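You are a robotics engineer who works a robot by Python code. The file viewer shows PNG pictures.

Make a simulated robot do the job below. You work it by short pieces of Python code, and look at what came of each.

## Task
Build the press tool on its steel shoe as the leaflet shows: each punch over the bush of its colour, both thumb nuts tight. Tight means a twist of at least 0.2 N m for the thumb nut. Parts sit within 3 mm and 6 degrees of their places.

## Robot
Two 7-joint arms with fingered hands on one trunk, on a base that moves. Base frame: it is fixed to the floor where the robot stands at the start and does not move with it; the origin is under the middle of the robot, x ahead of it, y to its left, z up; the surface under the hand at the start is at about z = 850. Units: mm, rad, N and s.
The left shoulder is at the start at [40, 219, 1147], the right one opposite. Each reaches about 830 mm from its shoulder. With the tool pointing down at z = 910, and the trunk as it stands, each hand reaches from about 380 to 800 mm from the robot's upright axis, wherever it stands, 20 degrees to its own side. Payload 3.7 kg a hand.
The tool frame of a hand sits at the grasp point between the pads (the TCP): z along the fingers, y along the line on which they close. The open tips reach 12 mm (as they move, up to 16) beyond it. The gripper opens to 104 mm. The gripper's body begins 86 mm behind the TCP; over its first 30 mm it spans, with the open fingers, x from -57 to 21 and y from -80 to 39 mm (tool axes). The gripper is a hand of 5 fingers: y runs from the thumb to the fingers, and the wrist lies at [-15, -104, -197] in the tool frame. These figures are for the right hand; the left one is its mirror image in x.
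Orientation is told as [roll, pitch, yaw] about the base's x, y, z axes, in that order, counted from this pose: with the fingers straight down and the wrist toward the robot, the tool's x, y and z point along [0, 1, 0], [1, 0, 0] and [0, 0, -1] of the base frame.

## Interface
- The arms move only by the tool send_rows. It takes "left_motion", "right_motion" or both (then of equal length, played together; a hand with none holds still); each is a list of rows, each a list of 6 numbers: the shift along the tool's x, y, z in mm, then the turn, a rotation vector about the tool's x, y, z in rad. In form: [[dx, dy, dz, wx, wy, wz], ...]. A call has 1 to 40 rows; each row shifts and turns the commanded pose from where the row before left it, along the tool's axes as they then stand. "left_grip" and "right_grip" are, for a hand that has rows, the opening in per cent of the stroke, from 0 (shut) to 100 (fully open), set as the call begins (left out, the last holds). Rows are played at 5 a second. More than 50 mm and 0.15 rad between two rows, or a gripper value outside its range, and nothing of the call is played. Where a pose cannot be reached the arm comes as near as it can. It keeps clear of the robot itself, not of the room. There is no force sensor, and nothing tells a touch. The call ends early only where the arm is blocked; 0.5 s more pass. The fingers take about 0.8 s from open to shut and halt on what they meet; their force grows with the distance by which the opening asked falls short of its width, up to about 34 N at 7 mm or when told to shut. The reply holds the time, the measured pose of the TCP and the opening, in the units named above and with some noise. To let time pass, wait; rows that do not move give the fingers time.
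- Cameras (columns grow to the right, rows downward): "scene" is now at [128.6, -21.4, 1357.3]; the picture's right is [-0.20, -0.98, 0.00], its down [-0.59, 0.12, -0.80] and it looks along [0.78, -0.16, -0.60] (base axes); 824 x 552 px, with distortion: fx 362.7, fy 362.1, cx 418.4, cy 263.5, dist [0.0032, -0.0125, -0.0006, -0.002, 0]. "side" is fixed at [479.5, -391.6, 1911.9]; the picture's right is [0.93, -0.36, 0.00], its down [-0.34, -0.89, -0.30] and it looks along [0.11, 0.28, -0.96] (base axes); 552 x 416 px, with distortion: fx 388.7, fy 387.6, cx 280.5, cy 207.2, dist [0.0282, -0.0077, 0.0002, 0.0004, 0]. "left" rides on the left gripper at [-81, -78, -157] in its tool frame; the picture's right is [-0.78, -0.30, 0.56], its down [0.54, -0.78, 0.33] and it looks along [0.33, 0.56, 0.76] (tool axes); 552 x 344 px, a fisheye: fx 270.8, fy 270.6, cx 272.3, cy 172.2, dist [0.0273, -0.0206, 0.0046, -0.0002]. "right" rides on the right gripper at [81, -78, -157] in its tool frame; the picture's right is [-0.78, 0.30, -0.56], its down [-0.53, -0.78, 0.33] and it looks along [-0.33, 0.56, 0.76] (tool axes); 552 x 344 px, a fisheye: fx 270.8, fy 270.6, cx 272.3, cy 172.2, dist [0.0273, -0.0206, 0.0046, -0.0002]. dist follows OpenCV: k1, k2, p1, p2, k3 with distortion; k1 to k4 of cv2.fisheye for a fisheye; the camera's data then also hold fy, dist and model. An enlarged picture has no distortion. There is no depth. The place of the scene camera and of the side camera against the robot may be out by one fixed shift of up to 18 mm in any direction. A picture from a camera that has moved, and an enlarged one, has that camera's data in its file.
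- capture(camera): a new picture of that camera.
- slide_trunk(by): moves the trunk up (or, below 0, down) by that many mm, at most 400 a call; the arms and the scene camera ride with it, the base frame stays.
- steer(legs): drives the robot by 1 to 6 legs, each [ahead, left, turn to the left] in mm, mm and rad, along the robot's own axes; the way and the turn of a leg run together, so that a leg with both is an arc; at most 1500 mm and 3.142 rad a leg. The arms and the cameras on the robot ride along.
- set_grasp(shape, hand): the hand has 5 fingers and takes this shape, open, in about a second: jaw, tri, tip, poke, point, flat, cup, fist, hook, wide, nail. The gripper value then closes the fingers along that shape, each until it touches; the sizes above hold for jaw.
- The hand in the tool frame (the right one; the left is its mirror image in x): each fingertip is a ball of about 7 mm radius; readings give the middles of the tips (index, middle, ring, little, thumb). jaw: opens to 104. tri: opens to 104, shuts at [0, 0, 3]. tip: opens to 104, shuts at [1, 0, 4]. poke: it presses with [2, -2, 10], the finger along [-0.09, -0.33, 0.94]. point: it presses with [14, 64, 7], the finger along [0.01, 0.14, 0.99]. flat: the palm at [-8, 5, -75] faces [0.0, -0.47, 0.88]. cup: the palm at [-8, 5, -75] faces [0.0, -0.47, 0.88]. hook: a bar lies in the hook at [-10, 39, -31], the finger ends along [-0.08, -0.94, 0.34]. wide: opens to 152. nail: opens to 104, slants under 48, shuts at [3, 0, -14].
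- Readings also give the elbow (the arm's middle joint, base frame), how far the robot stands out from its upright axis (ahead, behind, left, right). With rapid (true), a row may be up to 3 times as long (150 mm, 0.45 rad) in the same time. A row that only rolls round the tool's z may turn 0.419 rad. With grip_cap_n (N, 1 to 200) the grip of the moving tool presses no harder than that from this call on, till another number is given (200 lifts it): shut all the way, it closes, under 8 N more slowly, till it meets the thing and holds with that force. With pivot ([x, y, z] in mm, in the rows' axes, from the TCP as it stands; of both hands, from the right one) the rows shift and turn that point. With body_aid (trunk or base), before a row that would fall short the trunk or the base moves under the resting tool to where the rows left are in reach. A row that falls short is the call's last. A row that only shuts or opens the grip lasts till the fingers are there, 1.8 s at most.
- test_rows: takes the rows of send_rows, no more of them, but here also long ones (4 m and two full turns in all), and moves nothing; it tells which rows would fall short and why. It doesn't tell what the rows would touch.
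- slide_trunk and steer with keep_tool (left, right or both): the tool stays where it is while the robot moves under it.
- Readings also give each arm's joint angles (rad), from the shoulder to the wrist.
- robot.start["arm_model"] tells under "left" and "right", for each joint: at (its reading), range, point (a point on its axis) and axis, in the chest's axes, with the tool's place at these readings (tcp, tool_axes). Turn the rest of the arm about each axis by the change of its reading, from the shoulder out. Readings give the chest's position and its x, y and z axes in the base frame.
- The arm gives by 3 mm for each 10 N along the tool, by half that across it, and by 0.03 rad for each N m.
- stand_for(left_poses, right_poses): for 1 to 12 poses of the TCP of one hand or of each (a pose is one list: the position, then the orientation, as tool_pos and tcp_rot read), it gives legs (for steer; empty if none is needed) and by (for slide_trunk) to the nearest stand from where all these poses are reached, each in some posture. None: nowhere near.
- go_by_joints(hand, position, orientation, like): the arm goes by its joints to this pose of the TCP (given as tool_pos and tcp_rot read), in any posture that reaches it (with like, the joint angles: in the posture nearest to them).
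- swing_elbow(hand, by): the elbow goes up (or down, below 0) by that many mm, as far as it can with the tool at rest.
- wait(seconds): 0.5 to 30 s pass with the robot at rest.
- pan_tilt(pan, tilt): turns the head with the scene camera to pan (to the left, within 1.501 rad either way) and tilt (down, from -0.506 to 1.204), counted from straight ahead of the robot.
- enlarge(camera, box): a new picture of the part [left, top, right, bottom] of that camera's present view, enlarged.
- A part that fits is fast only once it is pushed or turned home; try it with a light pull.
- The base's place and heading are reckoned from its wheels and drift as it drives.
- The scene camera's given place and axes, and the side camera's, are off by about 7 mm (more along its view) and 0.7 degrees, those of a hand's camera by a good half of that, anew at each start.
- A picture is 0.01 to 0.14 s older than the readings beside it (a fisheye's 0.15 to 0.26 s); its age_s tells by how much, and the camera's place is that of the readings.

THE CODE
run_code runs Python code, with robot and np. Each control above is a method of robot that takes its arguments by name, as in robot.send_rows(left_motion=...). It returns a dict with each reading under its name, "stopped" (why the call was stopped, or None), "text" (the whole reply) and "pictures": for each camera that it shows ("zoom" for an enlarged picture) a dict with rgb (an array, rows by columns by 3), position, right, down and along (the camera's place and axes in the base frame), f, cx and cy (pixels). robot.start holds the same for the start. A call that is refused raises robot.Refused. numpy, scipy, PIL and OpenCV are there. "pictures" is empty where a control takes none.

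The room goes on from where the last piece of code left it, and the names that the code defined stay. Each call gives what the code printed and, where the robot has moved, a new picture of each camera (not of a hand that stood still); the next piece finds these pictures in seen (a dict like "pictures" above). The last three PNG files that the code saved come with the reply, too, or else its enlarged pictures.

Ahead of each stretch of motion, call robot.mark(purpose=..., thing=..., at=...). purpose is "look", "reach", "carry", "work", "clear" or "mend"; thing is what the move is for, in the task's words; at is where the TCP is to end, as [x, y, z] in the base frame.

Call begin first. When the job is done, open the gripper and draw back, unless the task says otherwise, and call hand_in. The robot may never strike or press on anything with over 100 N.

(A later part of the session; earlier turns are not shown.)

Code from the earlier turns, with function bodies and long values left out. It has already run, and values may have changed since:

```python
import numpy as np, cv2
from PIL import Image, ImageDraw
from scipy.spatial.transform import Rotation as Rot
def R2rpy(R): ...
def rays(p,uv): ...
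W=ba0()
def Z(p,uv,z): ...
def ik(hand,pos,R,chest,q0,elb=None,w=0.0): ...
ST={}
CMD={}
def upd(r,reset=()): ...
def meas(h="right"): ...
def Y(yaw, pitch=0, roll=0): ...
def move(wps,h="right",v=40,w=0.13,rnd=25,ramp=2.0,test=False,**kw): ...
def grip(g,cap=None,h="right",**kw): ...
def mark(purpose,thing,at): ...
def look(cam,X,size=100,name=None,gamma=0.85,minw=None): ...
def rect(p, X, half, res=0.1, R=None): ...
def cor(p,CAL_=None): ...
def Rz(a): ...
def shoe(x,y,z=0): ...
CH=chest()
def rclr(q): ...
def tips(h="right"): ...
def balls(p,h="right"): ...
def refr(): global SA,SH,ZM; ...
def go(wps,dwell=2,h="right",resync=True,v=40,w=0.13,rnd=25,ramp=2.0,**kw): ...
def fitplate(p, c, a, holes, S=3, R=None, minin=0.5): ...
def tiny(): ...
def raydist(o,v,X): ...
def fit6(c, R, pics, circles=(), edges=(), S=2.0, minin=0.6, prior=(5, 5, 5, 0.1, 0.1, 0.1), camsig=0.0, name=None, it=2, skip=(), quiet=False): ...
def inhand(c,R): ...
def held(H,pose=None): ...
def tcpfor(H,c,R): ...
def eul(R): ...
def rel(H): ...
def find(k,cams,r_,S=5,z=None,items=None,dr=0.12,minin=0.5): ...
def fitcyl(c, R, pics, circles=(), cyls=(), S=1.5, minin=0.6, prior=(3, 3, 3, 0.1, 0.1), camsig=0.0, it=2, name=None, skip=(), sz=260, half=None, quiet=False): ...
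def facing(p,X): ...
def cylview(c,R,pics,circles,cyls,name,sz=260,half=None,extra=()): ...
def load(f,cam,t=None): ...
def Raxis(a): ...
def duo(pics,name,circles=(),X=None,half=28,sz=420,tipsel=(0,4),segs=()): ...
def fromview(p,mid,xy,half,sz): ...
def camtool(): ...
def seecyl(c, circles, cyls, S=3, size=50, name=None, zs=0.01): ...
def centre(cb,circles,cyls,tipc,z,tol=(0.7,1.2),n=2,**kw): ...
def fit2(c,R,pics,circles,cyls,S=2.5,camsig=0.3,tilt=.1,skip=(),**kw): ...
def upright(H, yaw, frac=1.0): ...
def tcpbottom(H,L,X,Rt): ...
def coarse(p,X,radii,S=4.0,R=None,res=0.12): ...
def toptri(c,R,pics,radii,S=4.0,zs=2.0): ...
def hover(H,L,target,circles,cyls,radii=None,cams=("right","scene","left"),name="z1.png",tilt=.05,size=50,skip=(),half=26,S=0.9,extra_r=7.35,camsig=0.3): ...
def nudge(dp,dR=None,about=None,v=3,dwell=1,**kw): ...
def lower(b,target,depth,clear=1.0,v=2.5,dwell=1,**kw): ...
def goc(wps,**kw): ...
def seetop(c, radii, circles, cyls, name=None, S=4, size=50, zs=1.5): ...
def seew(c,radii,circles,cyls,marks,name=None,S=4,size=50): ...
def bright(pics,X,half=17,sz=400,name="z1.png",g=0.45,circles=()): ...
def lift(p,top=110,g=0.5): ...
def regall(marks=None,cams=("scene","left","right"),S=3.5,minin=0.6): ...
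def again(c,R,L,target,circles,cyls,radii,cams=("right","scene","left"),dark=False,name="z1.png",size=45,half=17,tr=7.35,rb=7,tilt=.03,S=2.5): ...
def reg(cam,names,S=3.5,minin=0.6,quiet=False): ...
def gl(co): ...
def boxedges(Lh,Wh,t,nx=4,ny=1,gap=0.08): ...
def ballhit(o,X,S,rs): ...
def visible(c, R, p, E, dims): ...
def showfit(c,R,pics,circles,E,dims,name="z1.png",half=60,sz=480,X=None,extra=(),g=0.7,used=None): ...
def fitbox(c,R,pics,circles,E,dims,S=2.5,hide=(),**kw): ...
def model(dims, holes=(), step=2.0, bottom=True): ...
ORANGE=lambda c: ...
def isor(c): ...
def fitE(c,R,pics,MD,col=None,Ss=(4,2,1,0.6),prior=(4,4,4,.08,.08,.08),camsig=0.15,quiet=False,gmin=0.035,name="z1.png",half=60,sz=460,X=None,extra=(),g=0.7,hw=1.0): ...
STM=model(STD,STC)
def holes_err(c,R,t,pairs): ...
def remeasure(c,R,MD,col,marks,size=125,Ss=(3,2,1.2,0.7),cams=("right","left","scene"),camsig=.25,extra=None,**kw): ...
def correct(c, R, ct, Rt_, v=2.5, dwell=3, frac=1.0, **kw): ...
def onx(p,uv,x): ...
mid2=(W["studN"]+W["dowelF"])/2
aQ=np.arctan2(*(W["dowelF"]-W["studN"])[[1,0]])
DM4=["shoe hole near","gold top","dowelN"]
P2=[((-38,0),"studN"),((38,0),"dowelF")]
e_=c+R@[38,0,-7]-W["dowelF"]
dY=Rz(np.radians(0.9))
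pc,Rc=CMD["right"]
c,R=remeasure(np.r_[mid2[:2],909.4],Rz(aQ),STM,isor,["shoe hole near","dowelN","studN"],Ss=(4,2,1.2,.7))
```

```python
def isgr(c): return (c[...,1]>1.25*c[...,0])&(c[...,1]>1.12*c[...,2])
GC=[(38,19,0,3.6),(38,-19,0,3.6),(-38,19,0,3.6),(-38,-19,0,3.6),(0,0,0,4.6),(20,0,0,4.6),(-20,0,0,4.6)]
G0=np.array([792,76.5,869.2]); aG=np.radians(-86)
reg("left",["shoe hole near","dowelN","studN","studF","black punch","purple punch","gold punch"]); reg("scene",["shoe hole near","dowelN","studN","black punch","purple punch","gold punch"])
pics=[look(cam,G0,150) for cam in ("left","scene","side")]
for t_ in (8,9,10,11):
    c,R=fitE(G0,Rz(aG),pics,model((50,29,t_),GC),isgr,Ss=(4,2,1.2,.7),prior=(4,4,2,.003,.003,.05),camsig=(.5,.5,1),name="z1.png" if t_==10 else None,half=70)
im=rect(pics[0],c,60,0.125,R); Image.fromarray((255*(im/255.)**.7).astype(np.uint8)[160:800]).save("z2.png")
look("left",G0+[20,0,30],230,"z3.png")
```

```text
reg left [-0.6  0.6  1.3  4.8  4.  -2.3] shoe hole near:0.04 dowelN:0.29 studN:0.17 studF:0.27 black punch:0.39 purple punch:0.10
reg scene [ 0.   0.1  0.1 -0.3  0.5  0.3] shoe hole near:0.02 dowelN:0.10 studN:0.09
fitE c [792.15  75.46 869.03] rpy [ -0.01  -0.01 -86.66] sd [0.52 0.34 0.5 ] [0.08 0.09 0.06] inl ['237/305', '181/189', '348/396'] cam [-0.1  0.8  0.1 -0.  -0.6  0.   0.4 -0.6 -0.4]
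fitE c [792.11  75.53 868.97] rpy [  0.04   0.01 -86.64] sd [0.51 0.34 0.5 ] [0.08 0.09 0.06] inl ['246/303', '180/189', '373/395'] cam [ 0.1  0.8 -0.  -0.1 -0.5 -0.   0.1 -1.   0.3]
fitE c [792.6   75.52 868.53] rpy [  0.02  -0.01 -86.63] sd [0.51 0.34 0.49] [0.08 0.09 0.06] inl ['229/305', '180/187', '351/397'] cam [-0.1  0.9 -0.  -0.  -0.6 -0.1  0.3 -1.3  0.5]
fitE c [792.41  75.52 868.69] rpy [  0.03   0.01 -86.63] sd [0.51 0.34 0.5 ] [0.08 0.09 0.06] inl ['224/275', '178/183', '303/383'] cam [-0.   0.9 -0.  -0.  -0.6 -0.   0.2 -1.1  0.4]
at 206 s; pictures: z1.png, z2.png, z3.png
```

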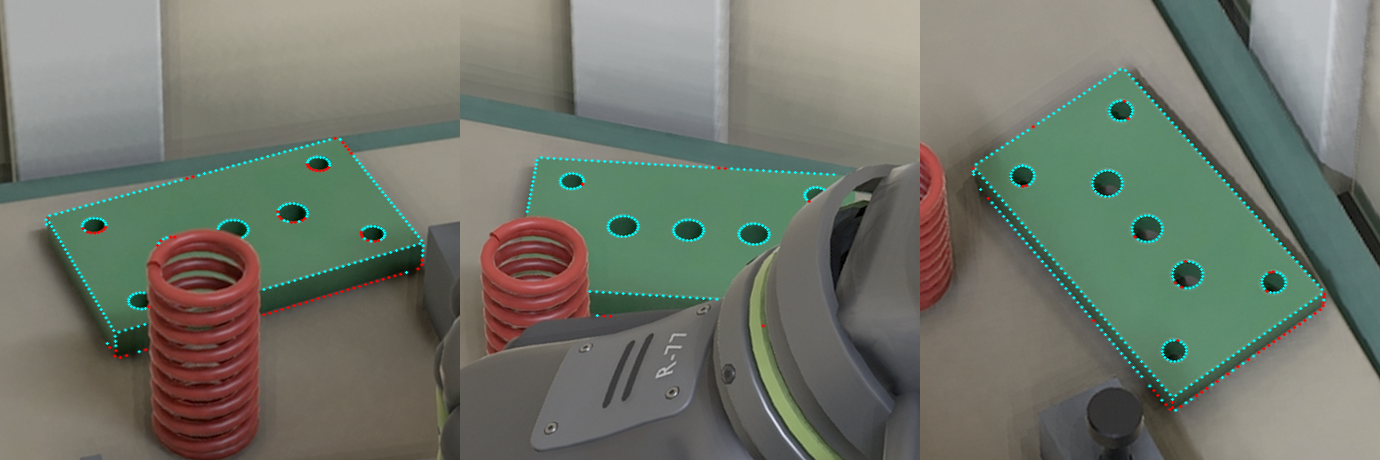

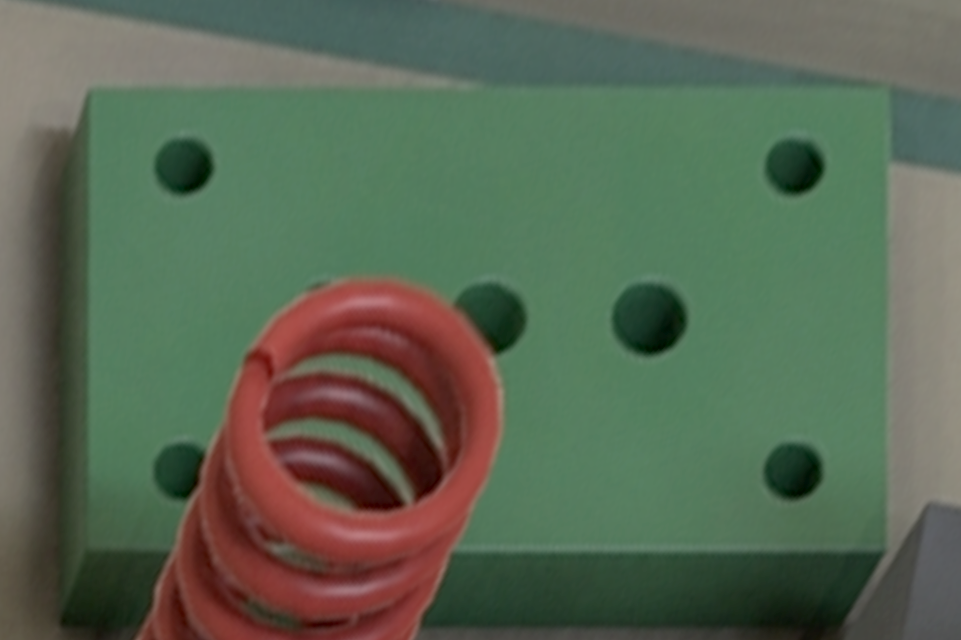

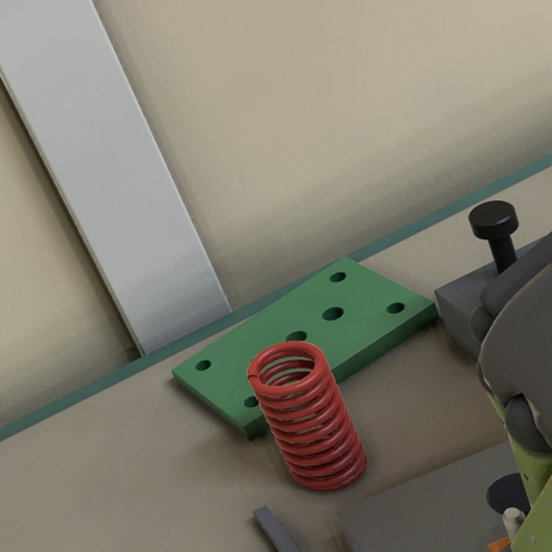

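```python
GD=(50,29,9); GM=model(GD,GC)
G0,RG_=fitE(G0,Rz(aG),pics,GM,isgr,Ss=(4,2,1.2,.7),prior=(4,4,2,.003,.003,.05),camsig=(.5,.5,1),name=None); aG=np.radians(eul(RG_)[2])
pl=look("left",G0+[20,0,30],230,"z1.png"); ps=look("scene",G0+[20,0,30],230,"z2.png"); pd=look("side",G0+[20,0,30],230,"z3.png")
```

```text
fitE c [792.11  75.53 868.97] rpy [  0.04   0.01 -86.64] sd [0.51 0.34 0.5 ] [0.08 0.09 0.06] inl ['246/303', '180/189', '373/395'] cam [ 0.1  0.8 -0.  -0.1 -0.5 -0.   0.1 -1.   0.3]
at 206 s; pictures: z1.png, z2.png, z3.png
```

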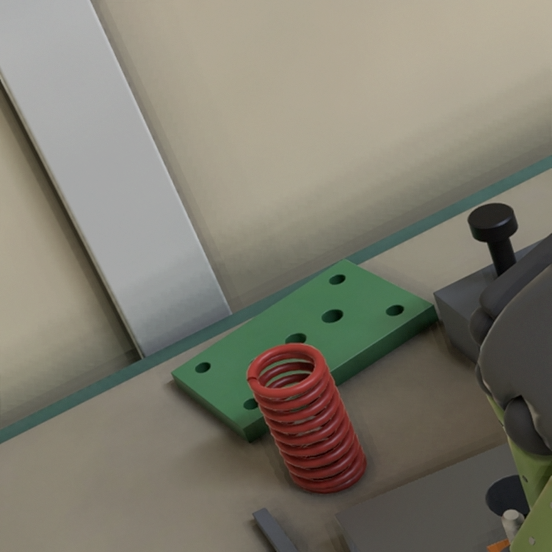

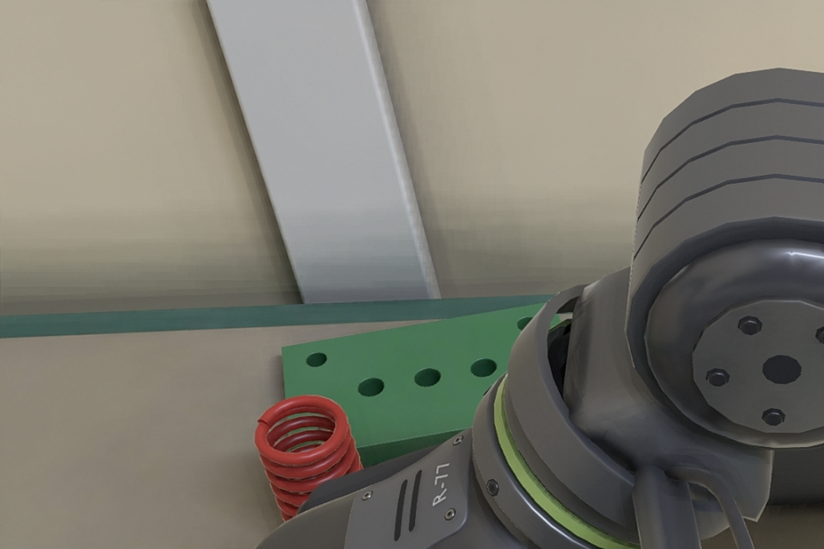

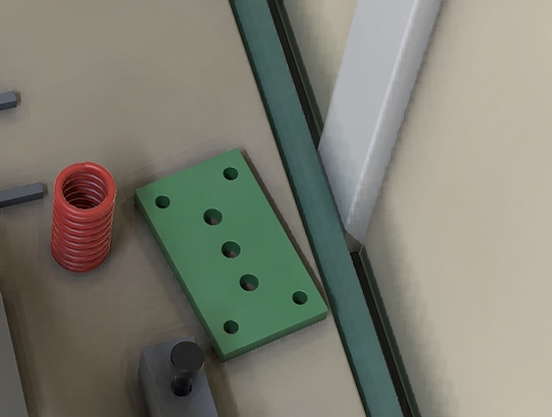

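```python
tiny()
def vl(obs):
    A=[];b_=[]
    for p,uvs in obs:
        q_=cor(p); o=q_["position"]
        for uv in uvs:
            v=rays(q_,np.array([uv],float))[0]; n=np.array([v[1],-v[0]]); n/=np.linalg.norm(n); A.append(n); b_.append(n@o[:2])
    A,b_=np.array(A),np.array(b_); x_=np.linalg.lstsq(A,b_,rcond=None)[0]; return x_,A@x_-b_
print("left edge",vl([(pl,[(145,355),(1,72)]),(ps,[(305,302),(209,0)]),(pd,[(319,150),(357,0)])]))
print("right edge",vl([(pl,[(229,313),(91,0)]),(ps,[(428,298),(353,0)]),(pd,[(346,233),(428,0)])]))
print("right back",vl([(ps,[(441,298),(365,0)]),(pd,[(363,243),(441,0)])]))
for nm,uv,z_ in (("spring",(86,186),919),("black",(186,357),924),("stand c1",(139,347),889),("stand c2",(184,333),889),("mat edge",(231,0),859),("mat edge",(365,416),859)): print(nm,Z(pd,uv,z_))
```

```text
left edge (array([863.92, 123.4 ]), array([-0.76,  0.25,  0.46,  0.24, -0.66,  0.34]))
right edge (array([860.57,  75.73]), array([-0.66, -1.84,  2.13,  1.31,  1.19, -2.81]))
right back (array([870.34,  74.36]), array([-0.05,  0.05, -0.27,  0.27]))
spring [725.76 109.66 919.  ]
black [733.85   7.7  924.  ]
stand c1 [724.26  35.17 889.  ]
stand c2 [747.25  34.1  889.  ]
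mat edge [852.53 213.56 859.  ]
mat edge [820.36 -26.8  859.  ]
at 206 s; pictures: t.png
```

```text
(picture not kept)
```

```python
tiny()
RG=Y(np.degrees(aG)+90); pa,Ra=meas(); up=pa+[8,0,58]
gp=np.r_[G0[:2]+[-1.0,0],0]
path=[(np.array([680,76,972.]),Y(40)),(gp+[-22,0,955],RG),(gp+[-2,0,925],RG),(gp+[0,0,888],RG)]
move([(pa+[0,0,30],Ra),(up,Y(80))]+path+[(gp+[0,0,872],RG)],test=True)
qq=np.array(ST["right_joint angles"])
for p_,R_ in [(up,Y(80))]+path+[(gp+[0,0,872],RG)]:
    qq=ik("right",p_,R_,CH,qq)[0]; print(qq,rclr(qq))
```

```text
16 every row is in reach
right fingertips at the last pose, as now bent (base frame): [[812.0, 78.0, 885.0], [788.0, 66.0, 919.0], [787.0, 50.0, 928.0], [787.0, 38.0, 935.0], [771.0, 76.0, 886.0]]
[ 1.26  0.97 -1.41  1.98  1.33 -0.91  0.08] (89, 203, 935)
[ 1.27  0.85 -1.35  1.77  0.95 -1.1   0.76] (85, 84, 942)
[ 1.29  0.62 -1.36  1.39  0.74 -1.32  1.23] (68, -14, 925)
[ 1.25  0.58 -1.37  1.25  0.72 -1.23  1.19] (62, -34, 895)
[ 1.2   0.55 -1.39  1.19  0.68 -1.15  1.21] (57, -36, 858)
[ 1.18  0.54 -1.4   1.16  0.67 -1.12  1.22] (54, -36, 842)
at 206 s; pictures: scene, side, t.png
```

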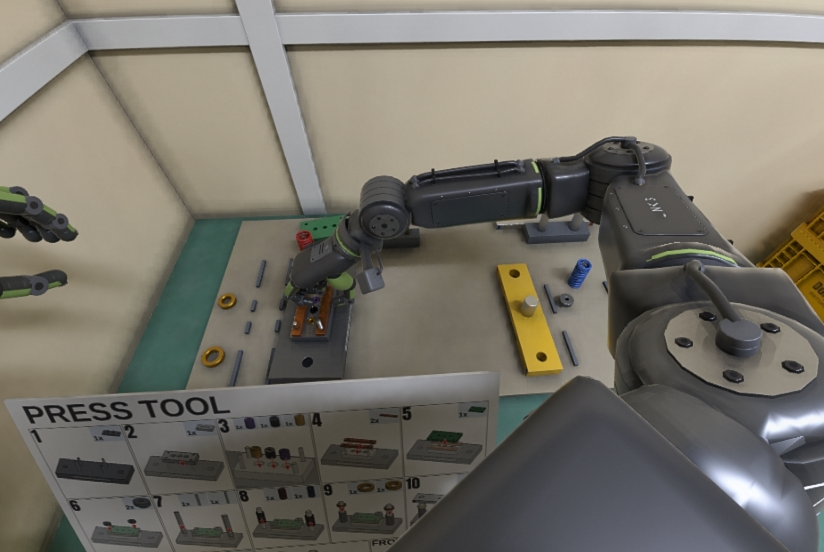

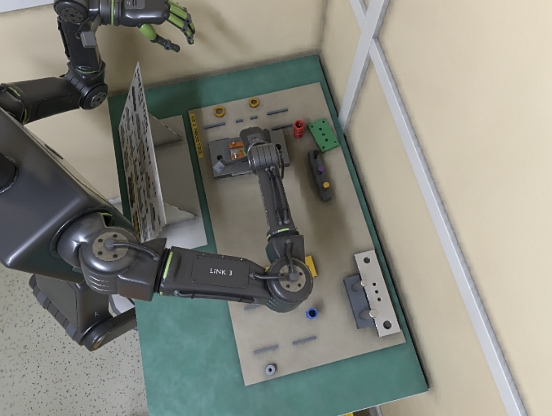

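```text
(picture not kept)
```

```python
mark("clear","orange strip",up)
go([(pa+[0,0,30],Ra),(up,Y(80))],v=[22,30],dwell=0)
mark("reach","green stripper plate",gp+[0,0,872])
upd(robot.set_grasp(shape="tri",hand="right"))
go([(np.array([680,76,968.]),Y(38)),(gp+[-24,0,945],RG),(gp+[-12,0,905],RG)],v=[42,35,16],grip=64,cap=20,dwell=3)
print(np.round(ST["right_fingertips"],1))
pt,Rt=meas()
pl=look("left",pt+[20,0,40],200,"z1.png"); ps=look("scene",pt+[20,0,40],200,"z2.png"); pd=look("side",pt+[20,0,40],200,"z3.png")
```

```text
right t 207.7 pos [571.8  75.7 967.8] rpy [-0.34 -0.34 79.93] err [ 0.6 -0.6  2.3] [ 0.28 -0.4  -0.07] w 26.0 elb [515.2, -321.8, 1168.8] q [ 1.26  0.97 -1.39  1.99  1.32 -0.93  0.09]
right t 212.6 pos [779.6  77.6 902.9] rpy [-0.4   0.    3.32] err [ 0.49  2.07 -2.1 ] [-0.4  -0.02 -0.03] w 68.1 elb [537.4, -201.1, 1133.9] q [ 1.22  0.58 -1.38  1.29  0.68 -1.22  1.23]
[[  8.4  40.4   3.8]
 [ -8.8  39.8   4.2]
 [-24.5  -7.  -54.2]
 [-35.7  -7.9 -61.6]
 [  0.1 -40.    2.9]]
at 213 s; pictures: scene, right, side, z1.png, z2.png, z3.png
```

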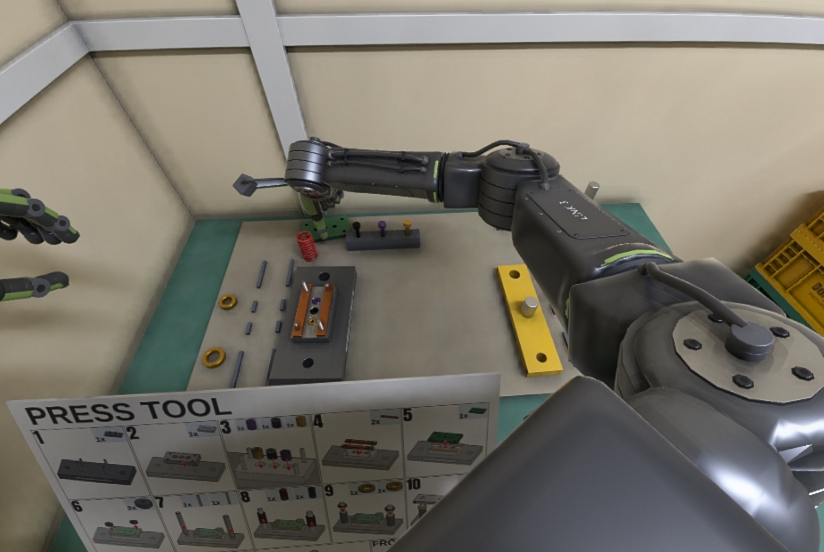

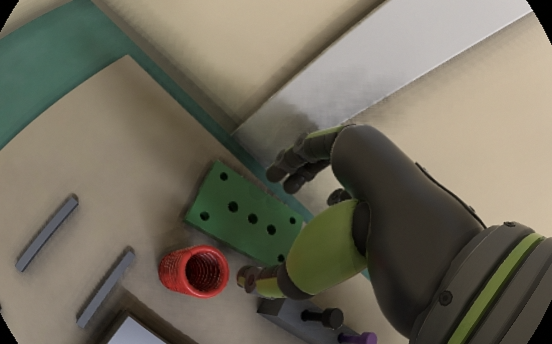

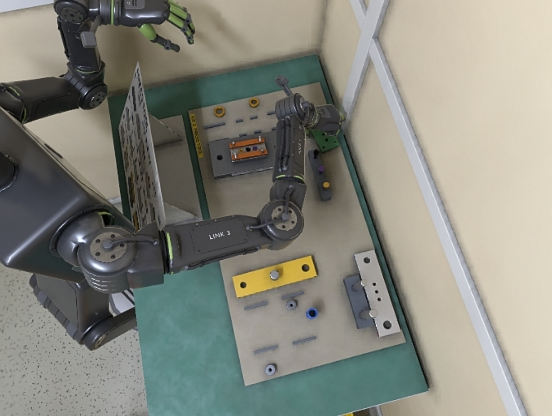

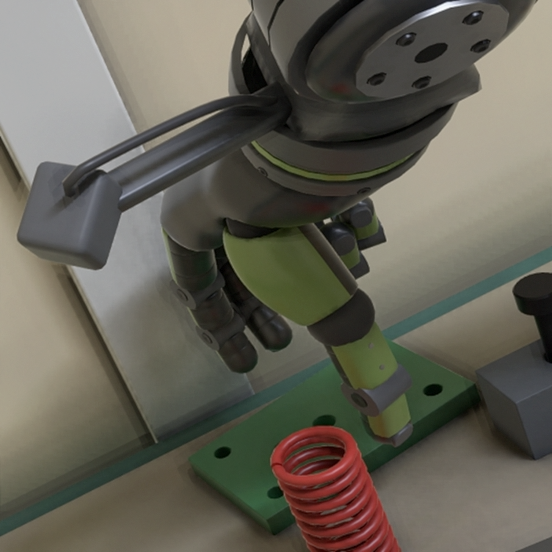

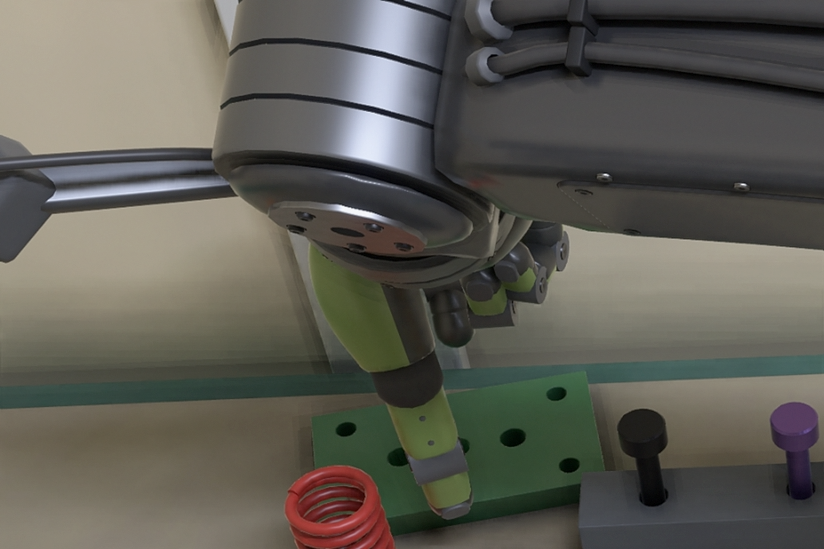

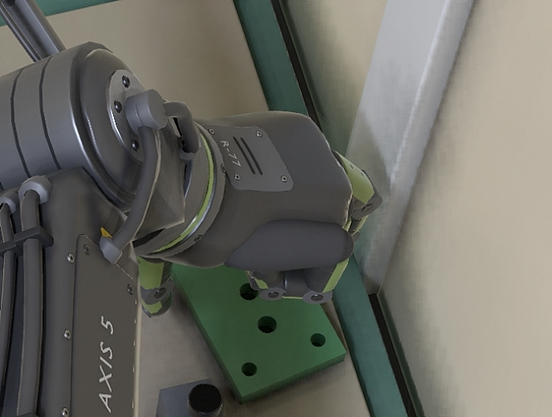

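```python
pr=look("right",pt+Rt@[8,45,-15],110)
for nm,p,uv,x_ in (("PIP",pl,(186,297),14),("DIP",pl,(206,337),14),("mid outer",pd,(382,200),-9),("mid outer",pd,(382,200),-14),("idx outer",pd,(375,190),8)): print(nm,onx(p,uv,x_))
reg("scene",["shoe hole near","dowelN","studN","studF","shoe hole far","black punch","purple punch"])
pics=[look(cam,G0,150) for cam in ("right","scene","left","side")]
c,R=fitE(G0,Rz(aG),pics,GM,isgr,Ss=(4,2,1.2,.7),prior=(4,4,1,.003,.003,.05),camsig=(1.5,.3,.7,1),name="z1.png",half=70,sz=350)
c1,R1=fitE(G0,Rz(aG),pics[:1],GM,isgr,Ss=(4,2,1.2,.7),prior=(4,4,3,.003,.003,.05),camsig=.01,name=None)
print("in hand",Rt.T@(c1-pt),eul(R1)[2]+90,np.degrees(R2rpy(Rt)))
```

```text
PIP [ 14.    50.1  -31.61]
DIP [14.   49.05 -9.12]
mid outer [ -9.    73.6  -20.46]
mid outer [-14.    69.09 -31.28]
idx outer [ 8.   82.68  2.6 ]
reg scene [-0.2  0.1 -2.2  0.1  2.   1.1] shoe hole near:0.26 shoe hole far:0.48 purple punch:0.35 dowelN:0.22 studN:0.14 studF:0.27 black punch:0.15
fitE c [792.03  75.37 869.61] rpy [ -0.02   0.06 -86.62] sd [0.49 0.27 0.47] [0.09 0.09 0.07] inl ['277/288', '219/248', '165/227', '201/228'] cam [-0.1 -1.8  0.1 -0.1  0.2 -0.2  0.3 -0.3  0.8  0.2 -0.6 -0. ]
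fitE c [792.11  77.22 869.6 ] rpy [ -0.09   0.02 -86.66] sd [0.12 0.09 0.25] [0.13 0.14 0.08] inl ['279/288'] cam [-0. -0. -0.]
in hand [-0.87 12.47 33.3 ] 3.340367770916231 [-0.4   0.    3.32]
at 213 s; pictures: z1.png
```

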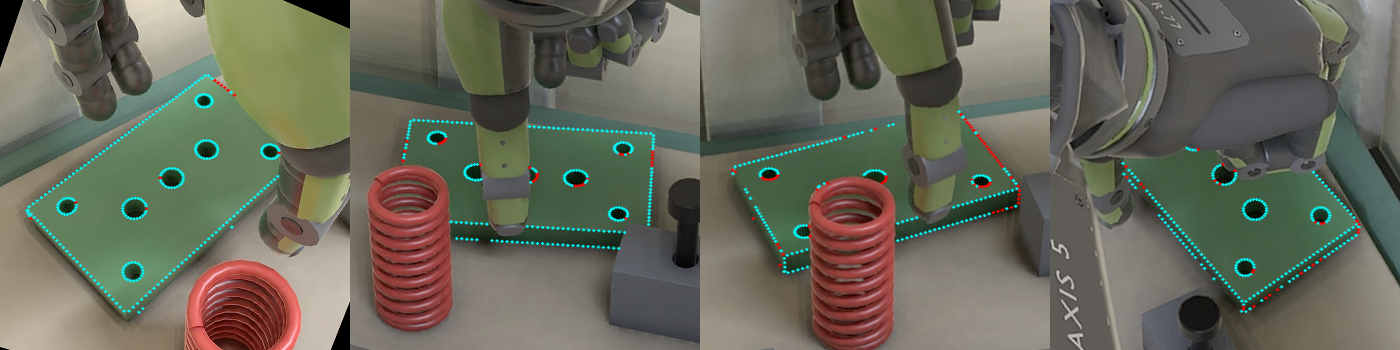

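```python
G0=np.array([792.1,75.4,868.9])
pc,Rc=CMD["right"]; d=Rt@np.array([-5.3,12.3,31.6])
goc([(pc+[d[0]*0.6,d[1],-6],Rc),(pc+[d[0],d[1],-16],Rc),(pc+d,Rc)],v=[7,6,6],ramp=1,rnd=3,dwell=3)
print(np.round(ST["right_fingertips"],1))
pt,Rt=meas()
pics=[look(cam,G0+[15,0,15],170) for cam in ("right","left","side")]
c1,R1=fitE(G0,Rz(aG),pics[:1],GM,isgr,Ss=(4,2,1.2,.7),prior=(4,4,3,.01,.01,.05),camsig=.01,name=None)
print("in hand",Rt.T@(c1-pt),eul(R1)[2]+90,np.degrees(R2rpy(Rt)))
duo(pics,"z2.png",X=G0+[15,0,15],half=75,sz=460,tipsel=(0,1,4))
```

```text
right t 214.7 pos [792.7  72.1 871.6] rpy [-0.29  0.    3.32] err [ 0.99  1.37 -1.84] [-0.29 -0.02 -0.03] w 68.1 elb [537.4, -197.9, 1124.9] q [ 1.2   0.55 -1.42  1.18  0.68 -1.12  1.23]
[[  8.4  40.4   3.8]
 [ -8.8  39.8   4.2]
 [-24.5  -7.  -54.2]
 [-35.7  -7.9 -61.6]
 [  0.4 -40.8   2.4]]
fitE c [790.75  75.78 869.1 ] rpy [ -0.01  -0.06 -86.64] sd [0.17 0.13 0.34] [0.22 0.3  0.12] inl ['216/235'] cam [ 0. -0. -0.]
in hand [ 3.8  -1.73  2.48] 3.3556914841146437 [-0.29  0.    3.32]
at 215 s; pictures: scene, right, side, z2.png
```

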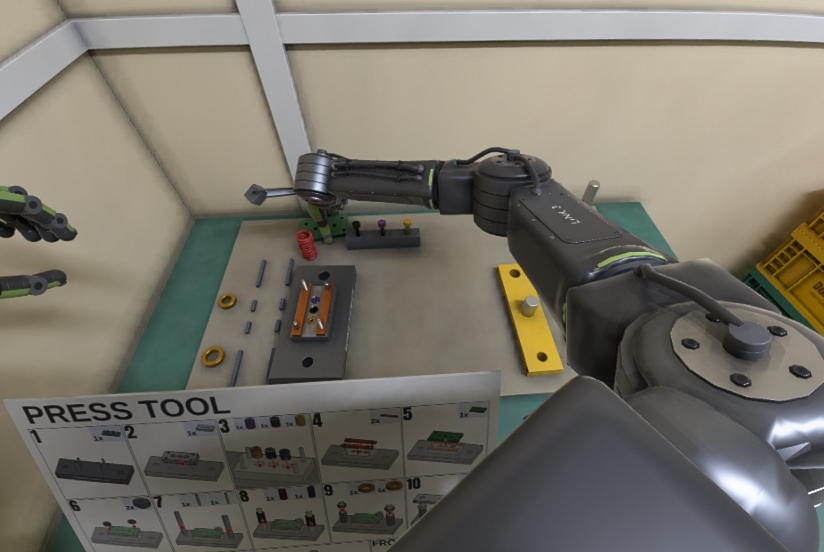

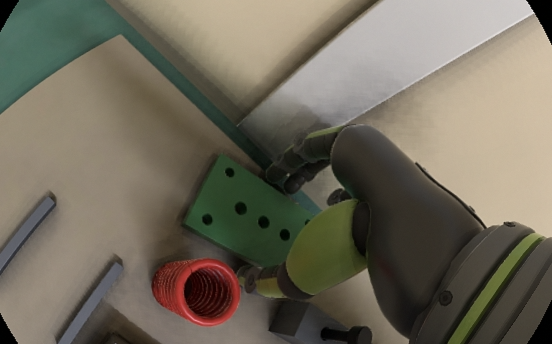

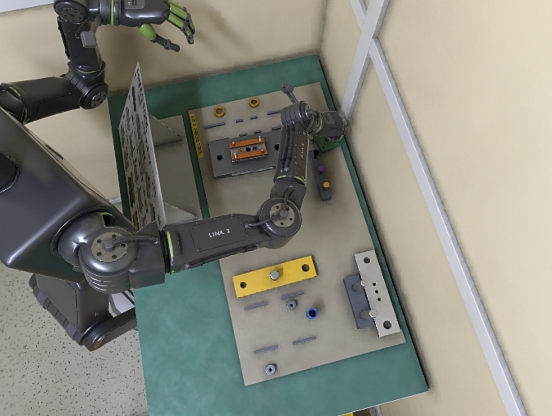

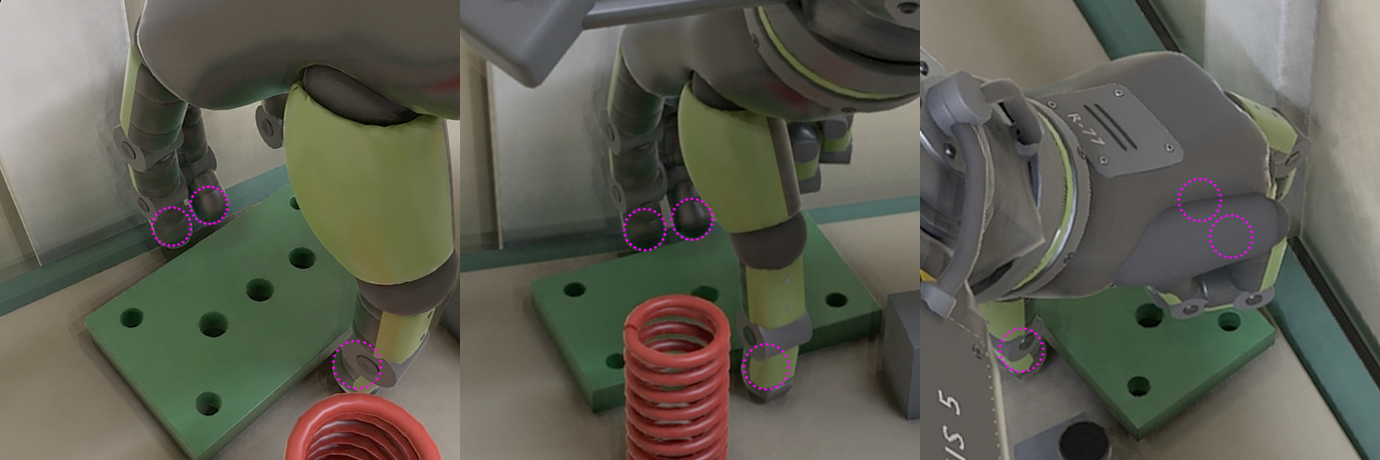

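```python
nudge([-0.8,0,-0.8],v=2,dwell=0)
grip(44,cap=13)
print(np.round(ST["right_fingertips"],1))
mark("carry","green stripper plate",shoe(0,0,62))
pc,Rc=CMD["right"]
goc([(pc+[0,0,6],Rc),(pc+[-3,0,22],Rc)],v=[4,8],dwell=3)
print(np.round(ST["right_fingertips"],1))
c0_=G0+[-3,0,19]
pics=[look(cam,c0_,150) for cam in ("right","scene","left","side")]
c,R=fitE(c0_,Rz(aG),pics,GM,isgr,Ss=(6,4,2,1.2,.7),prior=(4,4,6,.1,.1,.05),camsig=(1.5,.5,.7,1),name="z1.png",half=70,sz=350)
HG=inhand(c,R); print(HG[0])
```

```text
right t 215.4 pos [791.6  72.3 870.9] rpy [-0.29 -0.11  3.32] err [ 0.69  1.57 -1.74] [-0.28 -0.13 -0.03] w 68.2 elb [533.6, -198.4, 1123.8] q [ 1.2   0.56 -1.42  1.19  0.68 -1.12  1.23]
right t 217.0 pos [791.3  72.1 870.9] rpy [-0.4   0.    3.32] err [ 0.39  1.37 -1.74] [-0.4  -0.02 -0.03] w 52.3 elb [533.6, -198.4, 1123.8] q [ 1.2   0.56 -1.42  1.19  0.68 -1.13  1.23]
[[  9.3  34.2   5.2]
 [ -9.6  34.6   3.9]
 [-25.   -6.  -64.5]
 [-35.7  -6.6 -69.2]
 [  0.  -33.8   2.7]]
right t 218.9 pos [789.5  72.2 893.8] rpy [-0.4   0.    3.32] err [ 1.59  1.47 -0.84] [-0.4  -0.02 -0.03] w 52.4 elb [539.3, -201.2, 1135.0] q [ 1.22  0.57 -1.4   1.24  0.69 -1.18  1.22]
[[  9.3  34.2   5.2]
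 [ -9.6  34.6   3.9]
 [-24.7  -5.3 -65.2]
 [-37.8  -6.1 -70.9]
 [  0.  -33.8   2.7]]
fitE c [790.38  77.23 891.45] rpy [ -0.08  -1.88 -86.5 ] sd [0.52 0.37 0.53] [0.1  0.11 0.08] inl ['214/229', '201/236', '224/285', '118/135'] cam [ 0.7 -0.1  0.  -0.2 -0.2 -0.2 -0.   0.4  0.4  0.6 -0.1 -0.1]
[4.99 1.17 2.32]
at 219 s; pictures: scene, right, side, z1.png
```

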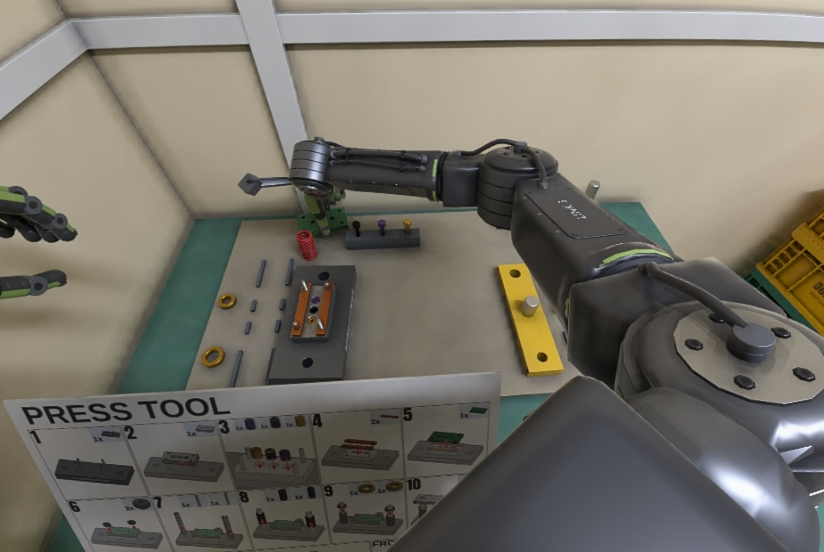

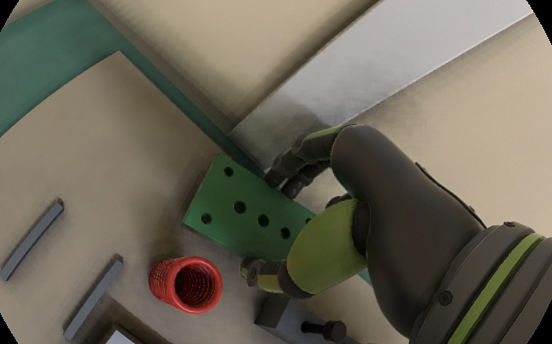

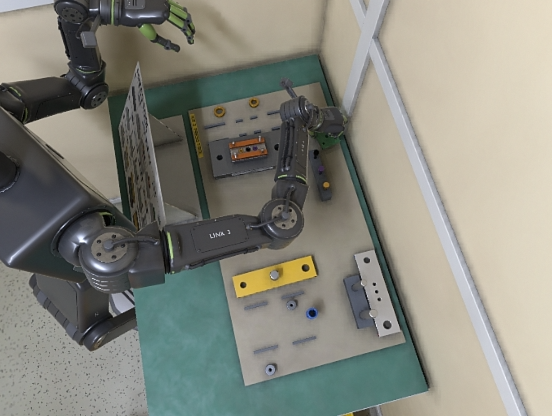

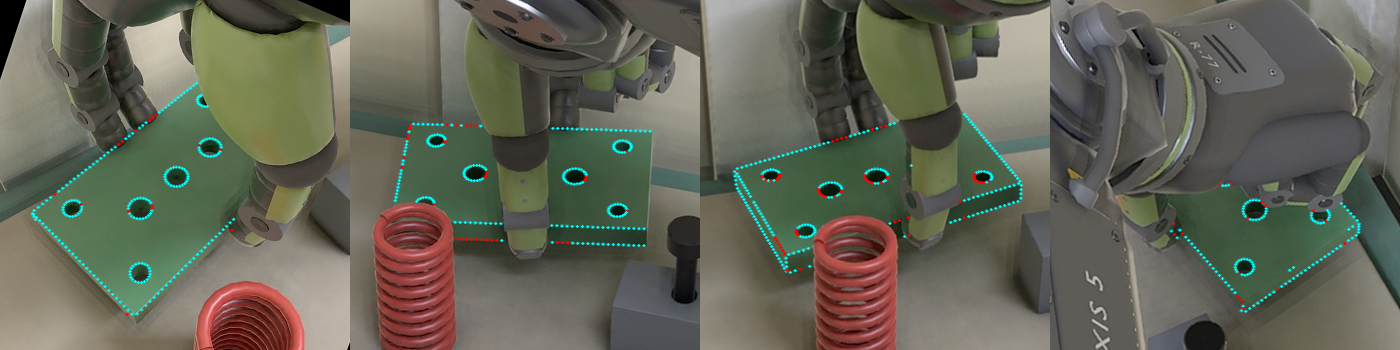

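```python
PC=np.mean([W[k] for k in("studF","dowelN","studN","dowelF")],0); aP=np.radians(-10.315)
p1,R1=tcpfor(HG,np.r_[PC[:2],933+9+5.5],Rz(aP)); p1=p1-[0.5,0.5,0]
pa,Ra=meas()
mark("carry","green stripper plate",p1)
Rm=Rot.from_rotvec(Rot.from_matrix(R1@Ra.T).as_rotvec()*0.45).as_matrix()@Ra
go([(pa+[-8,0,62],Ra),(np.array([690,82,968.]),Rm),(p1+[0,0,14],R1),(p1,R1)],v=[16,28,28,7],w=0.11,rnd=20,dwell=3)
DM5=["shoe hole near"]
regall(["shoe hole near","dowelN","studN"],cams=("right",),minin=.8)
c,R=held(HG)
c,R=remeasure(c,R,GM,isgr,["shoe hole near"],size=140,Ss=(5,3,1.5,.7),half=70)
P4=[((38,19),"studF"),((-38,-19),"studN"),((-38,19),"dowelN"),((38,-19),"dowelF")]
holes_err(c,R,9,P4)
```

```text
right t 223.6 pos [566.1  90.2 950.1] rpy [ 1.6  -0.29 79.7 ] err [-1.61 -2.36  0.41] [0.23 0.09 0.19] w 52.1 elb [519.5, -305.7, 1159.3] q [ 1.22  0.92 -1.4   1.96  1.29 -0.9   0.12]
reg right no marks
reg right [ 1.6 -1.8  0.6  0.7  0.9  0.3] shoe hole near:0.01
reg left [-0.3 -0.1  0.4  0.3 -0.6  0.1] shoe hole near:0.00
reg scene [ 0.1  0.   0.  -0.1  0.3 -0.1] shoe hole near:0.00
fitE c [561.74  92.36 947.56] rpy [  0.17  -1.8  -10.7 ] sd [0.19 0.15 0.25] [0.15 0.1  0.05] inl ['215/229', '256/315', '299/318'] cam [ 0.1  0.   0.1 -0.  -0.1  0.  -0.1  0.  -0.1]
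   studF hole bottom minus pin top [-1.38 -3.07  6.84]
   studN hole bottom minus pin top [-1.5  -2.52  4.33]
   dowelN hole bottom minus pin top [-1.25 -2.57 13.34]
   dowelF hole bottom minus pin top [-1.63 -3.02 15.62]
at 224 s; pictures: scene, right, side, z1.png
```

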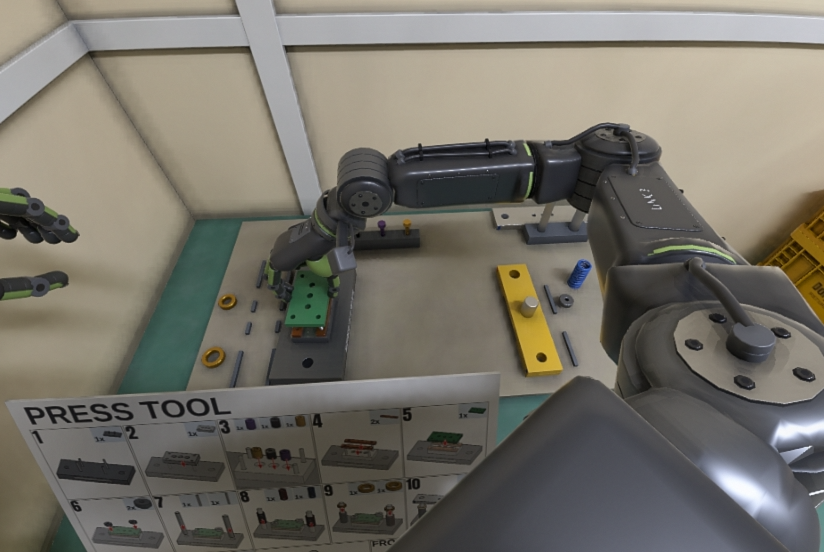

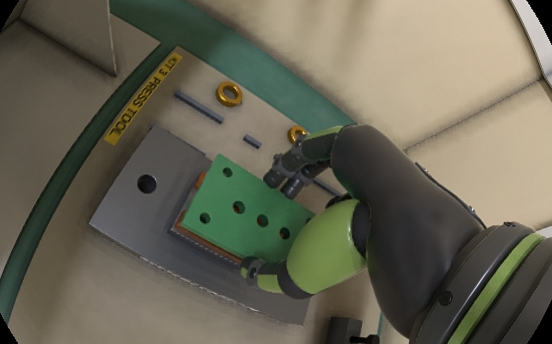

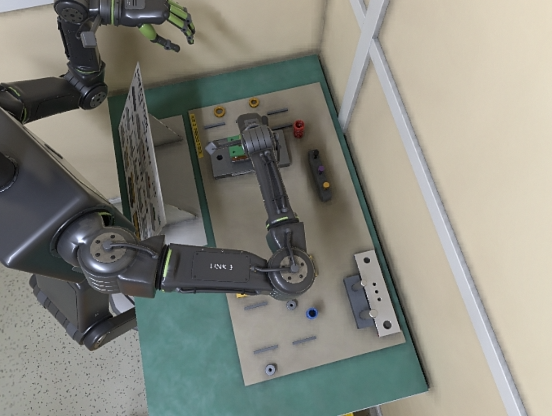

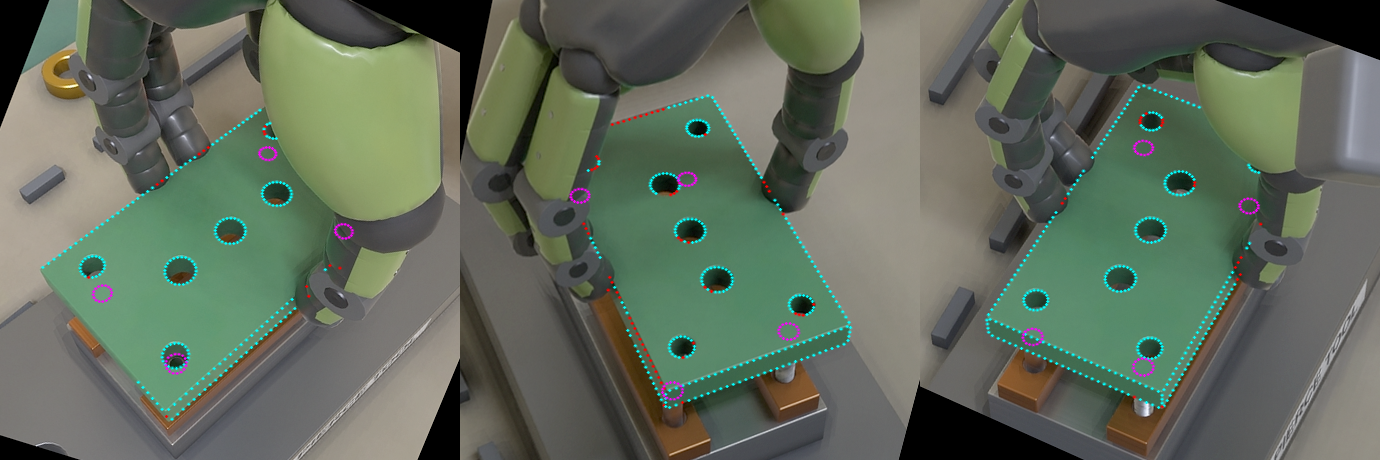

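```python
ct=np.r_[PC[:2],933+9+2.0]
correct(c,R,ct,Rz(aP))
c,R=remeasure(ct,Rz(aP),GM,isgr,["shoe hole near"],size=140,Ss=(3,1.5,.7),half=70)
holes_err(c,R,9,P4)
```

```text
right t 224.9 pos [568.1  94.2 946.9] rpy [ 3.21 -0.4  80.16] err [-1.43 -1.15  0.91] [ 0.47 -0.16  0.27] w 52.1 elb [520.7, -302.1, 1156.6] q [ 1.22  0.91 -1.4   1.92  1.34 -0.89  0.07]
reg right [ 0.9 -0.6  0.4  0.3  0.6  0.1] shoe hole near:0.01
reg left [-0.4 -0.   0.4  0.2 -0.6  0.2] shoe hole near:0.00
reg scene [ 0.1  0.   0.  -0.1  0.4 -0.1] shoe hole near:0.00
fitE c [563.27  96.47 944.36] rpy [  0.29  -0.25 -10.09] sd [0.19 0.15 0.24] [0.14 0.09 0.05] inl ['220/233', '257/313', '298/325'] cam [-0.1  0.1 -0.1  0.  -0.2  0.1  0.1  0.1  0. ]
   studF hole bottom minus pin top [-0.19  1.54  2.64]
   studN hole bottom minus pin top [-0.1   1.21  2.12]
   dowelN hole bottom minus pin top [-0.25  1.24 11.21]
   dowelF hole bottom minus pin top [-0.05  1.51 11.35]
at 225 s; pictures: scene, right, side, z1.png
```

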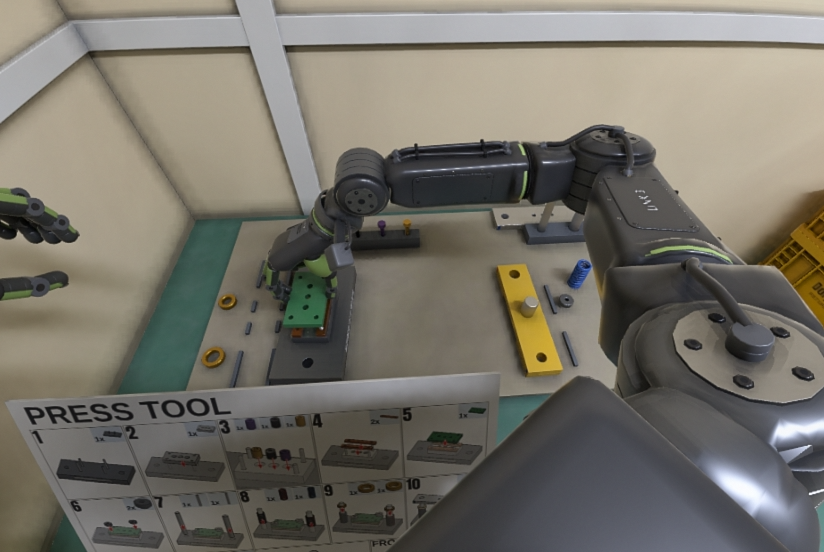

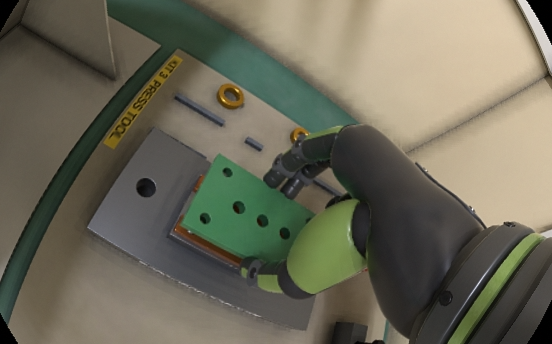

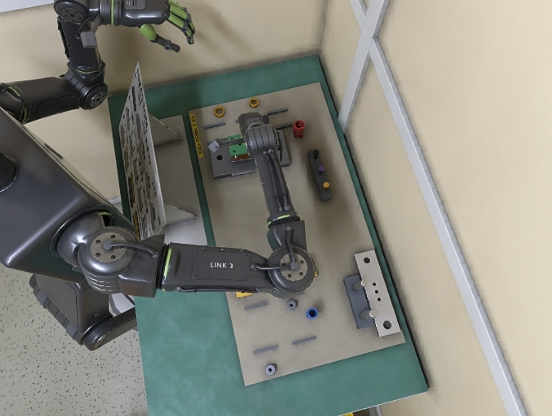

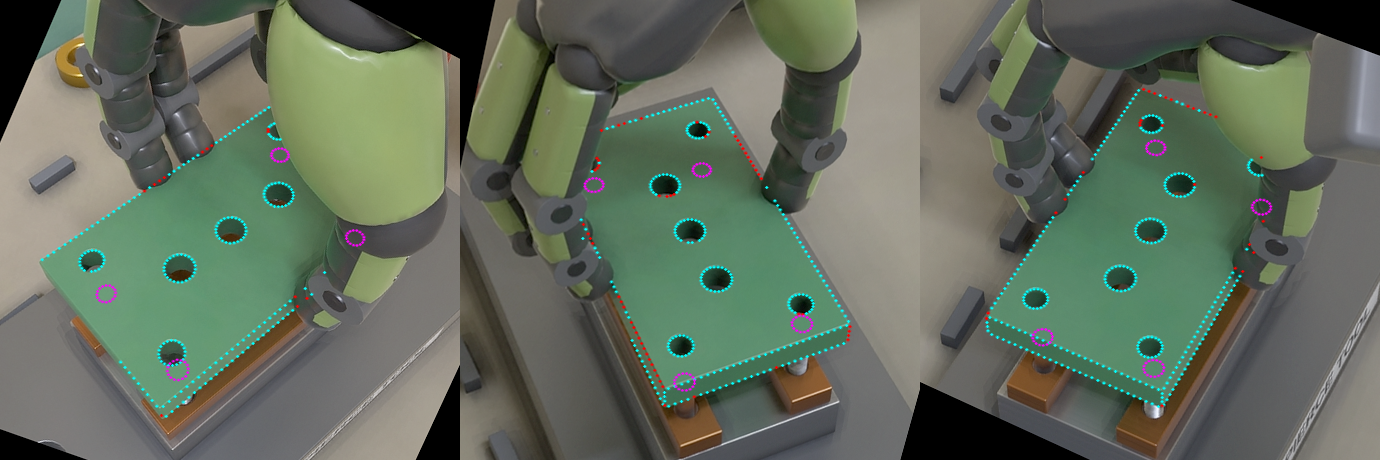

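```python
pc,Rc=CMD["right"]
goc([(pc+[0.1,-1.1,-1.0],Rc),(pc+[0.1,-1.1,-7],Rc)],v=[1.2,2.5],ramp=1,rnd=0,dwell=2)
c,R=remeasure(c+[0,-1.2,-6],R,GM,isgr,["shoe hole near"],size=140,Ss=(4,2,1.2,.7),half=70)
holes_err(c,R,9,P4)
```

```text
right t 226.4 pos [569.4  93.6 940.9] rpy [ 3.21 -0.4  80.16] err [-0.23 -0.65  1.91] [ 0.47 -0.16  0.27] w 52.1 elb [517.6, -304.5, 1152.9] q [ 1.2   0.91 -1.4   1.91  1.33 -0.88  0.07]
reg right [-0.4 -1.6 -0.1  0.6 -0.3  0.3] shoe hole near:0.01
reg left [-0.4 -0.1  0.4  0.3 -0.6  0.1] shoe hole near:0.00
reg scene [ 0.1  0.   0.  -0.1  0.3 -0.1] shoe hole near:0.00
fitE c [563.87  95.33 937.67] rpy [  0.05  -0.24 -10.11] sd [0.19 0.15 0.24] [0.14 0.09 0.05] inl ['217/232', '260/319', '305/326'] cam [ 0.1  0.   0.1  0.  -0.2  0.1 -0.1  0.2 -0.1]
   studF hole bottom minus pin top [ 0.4   0.34 -4.14]
   studN hole bottom minus pin top [ 0.49  0.06 -4.49]
   dowelN hole bottom minus pin top [0.36 0.08 4.45]
   dowelF hole bottom minus pin top [0.53 0.32 4.73]
at 226 s; pictures: scene, right, side, z1.png
```

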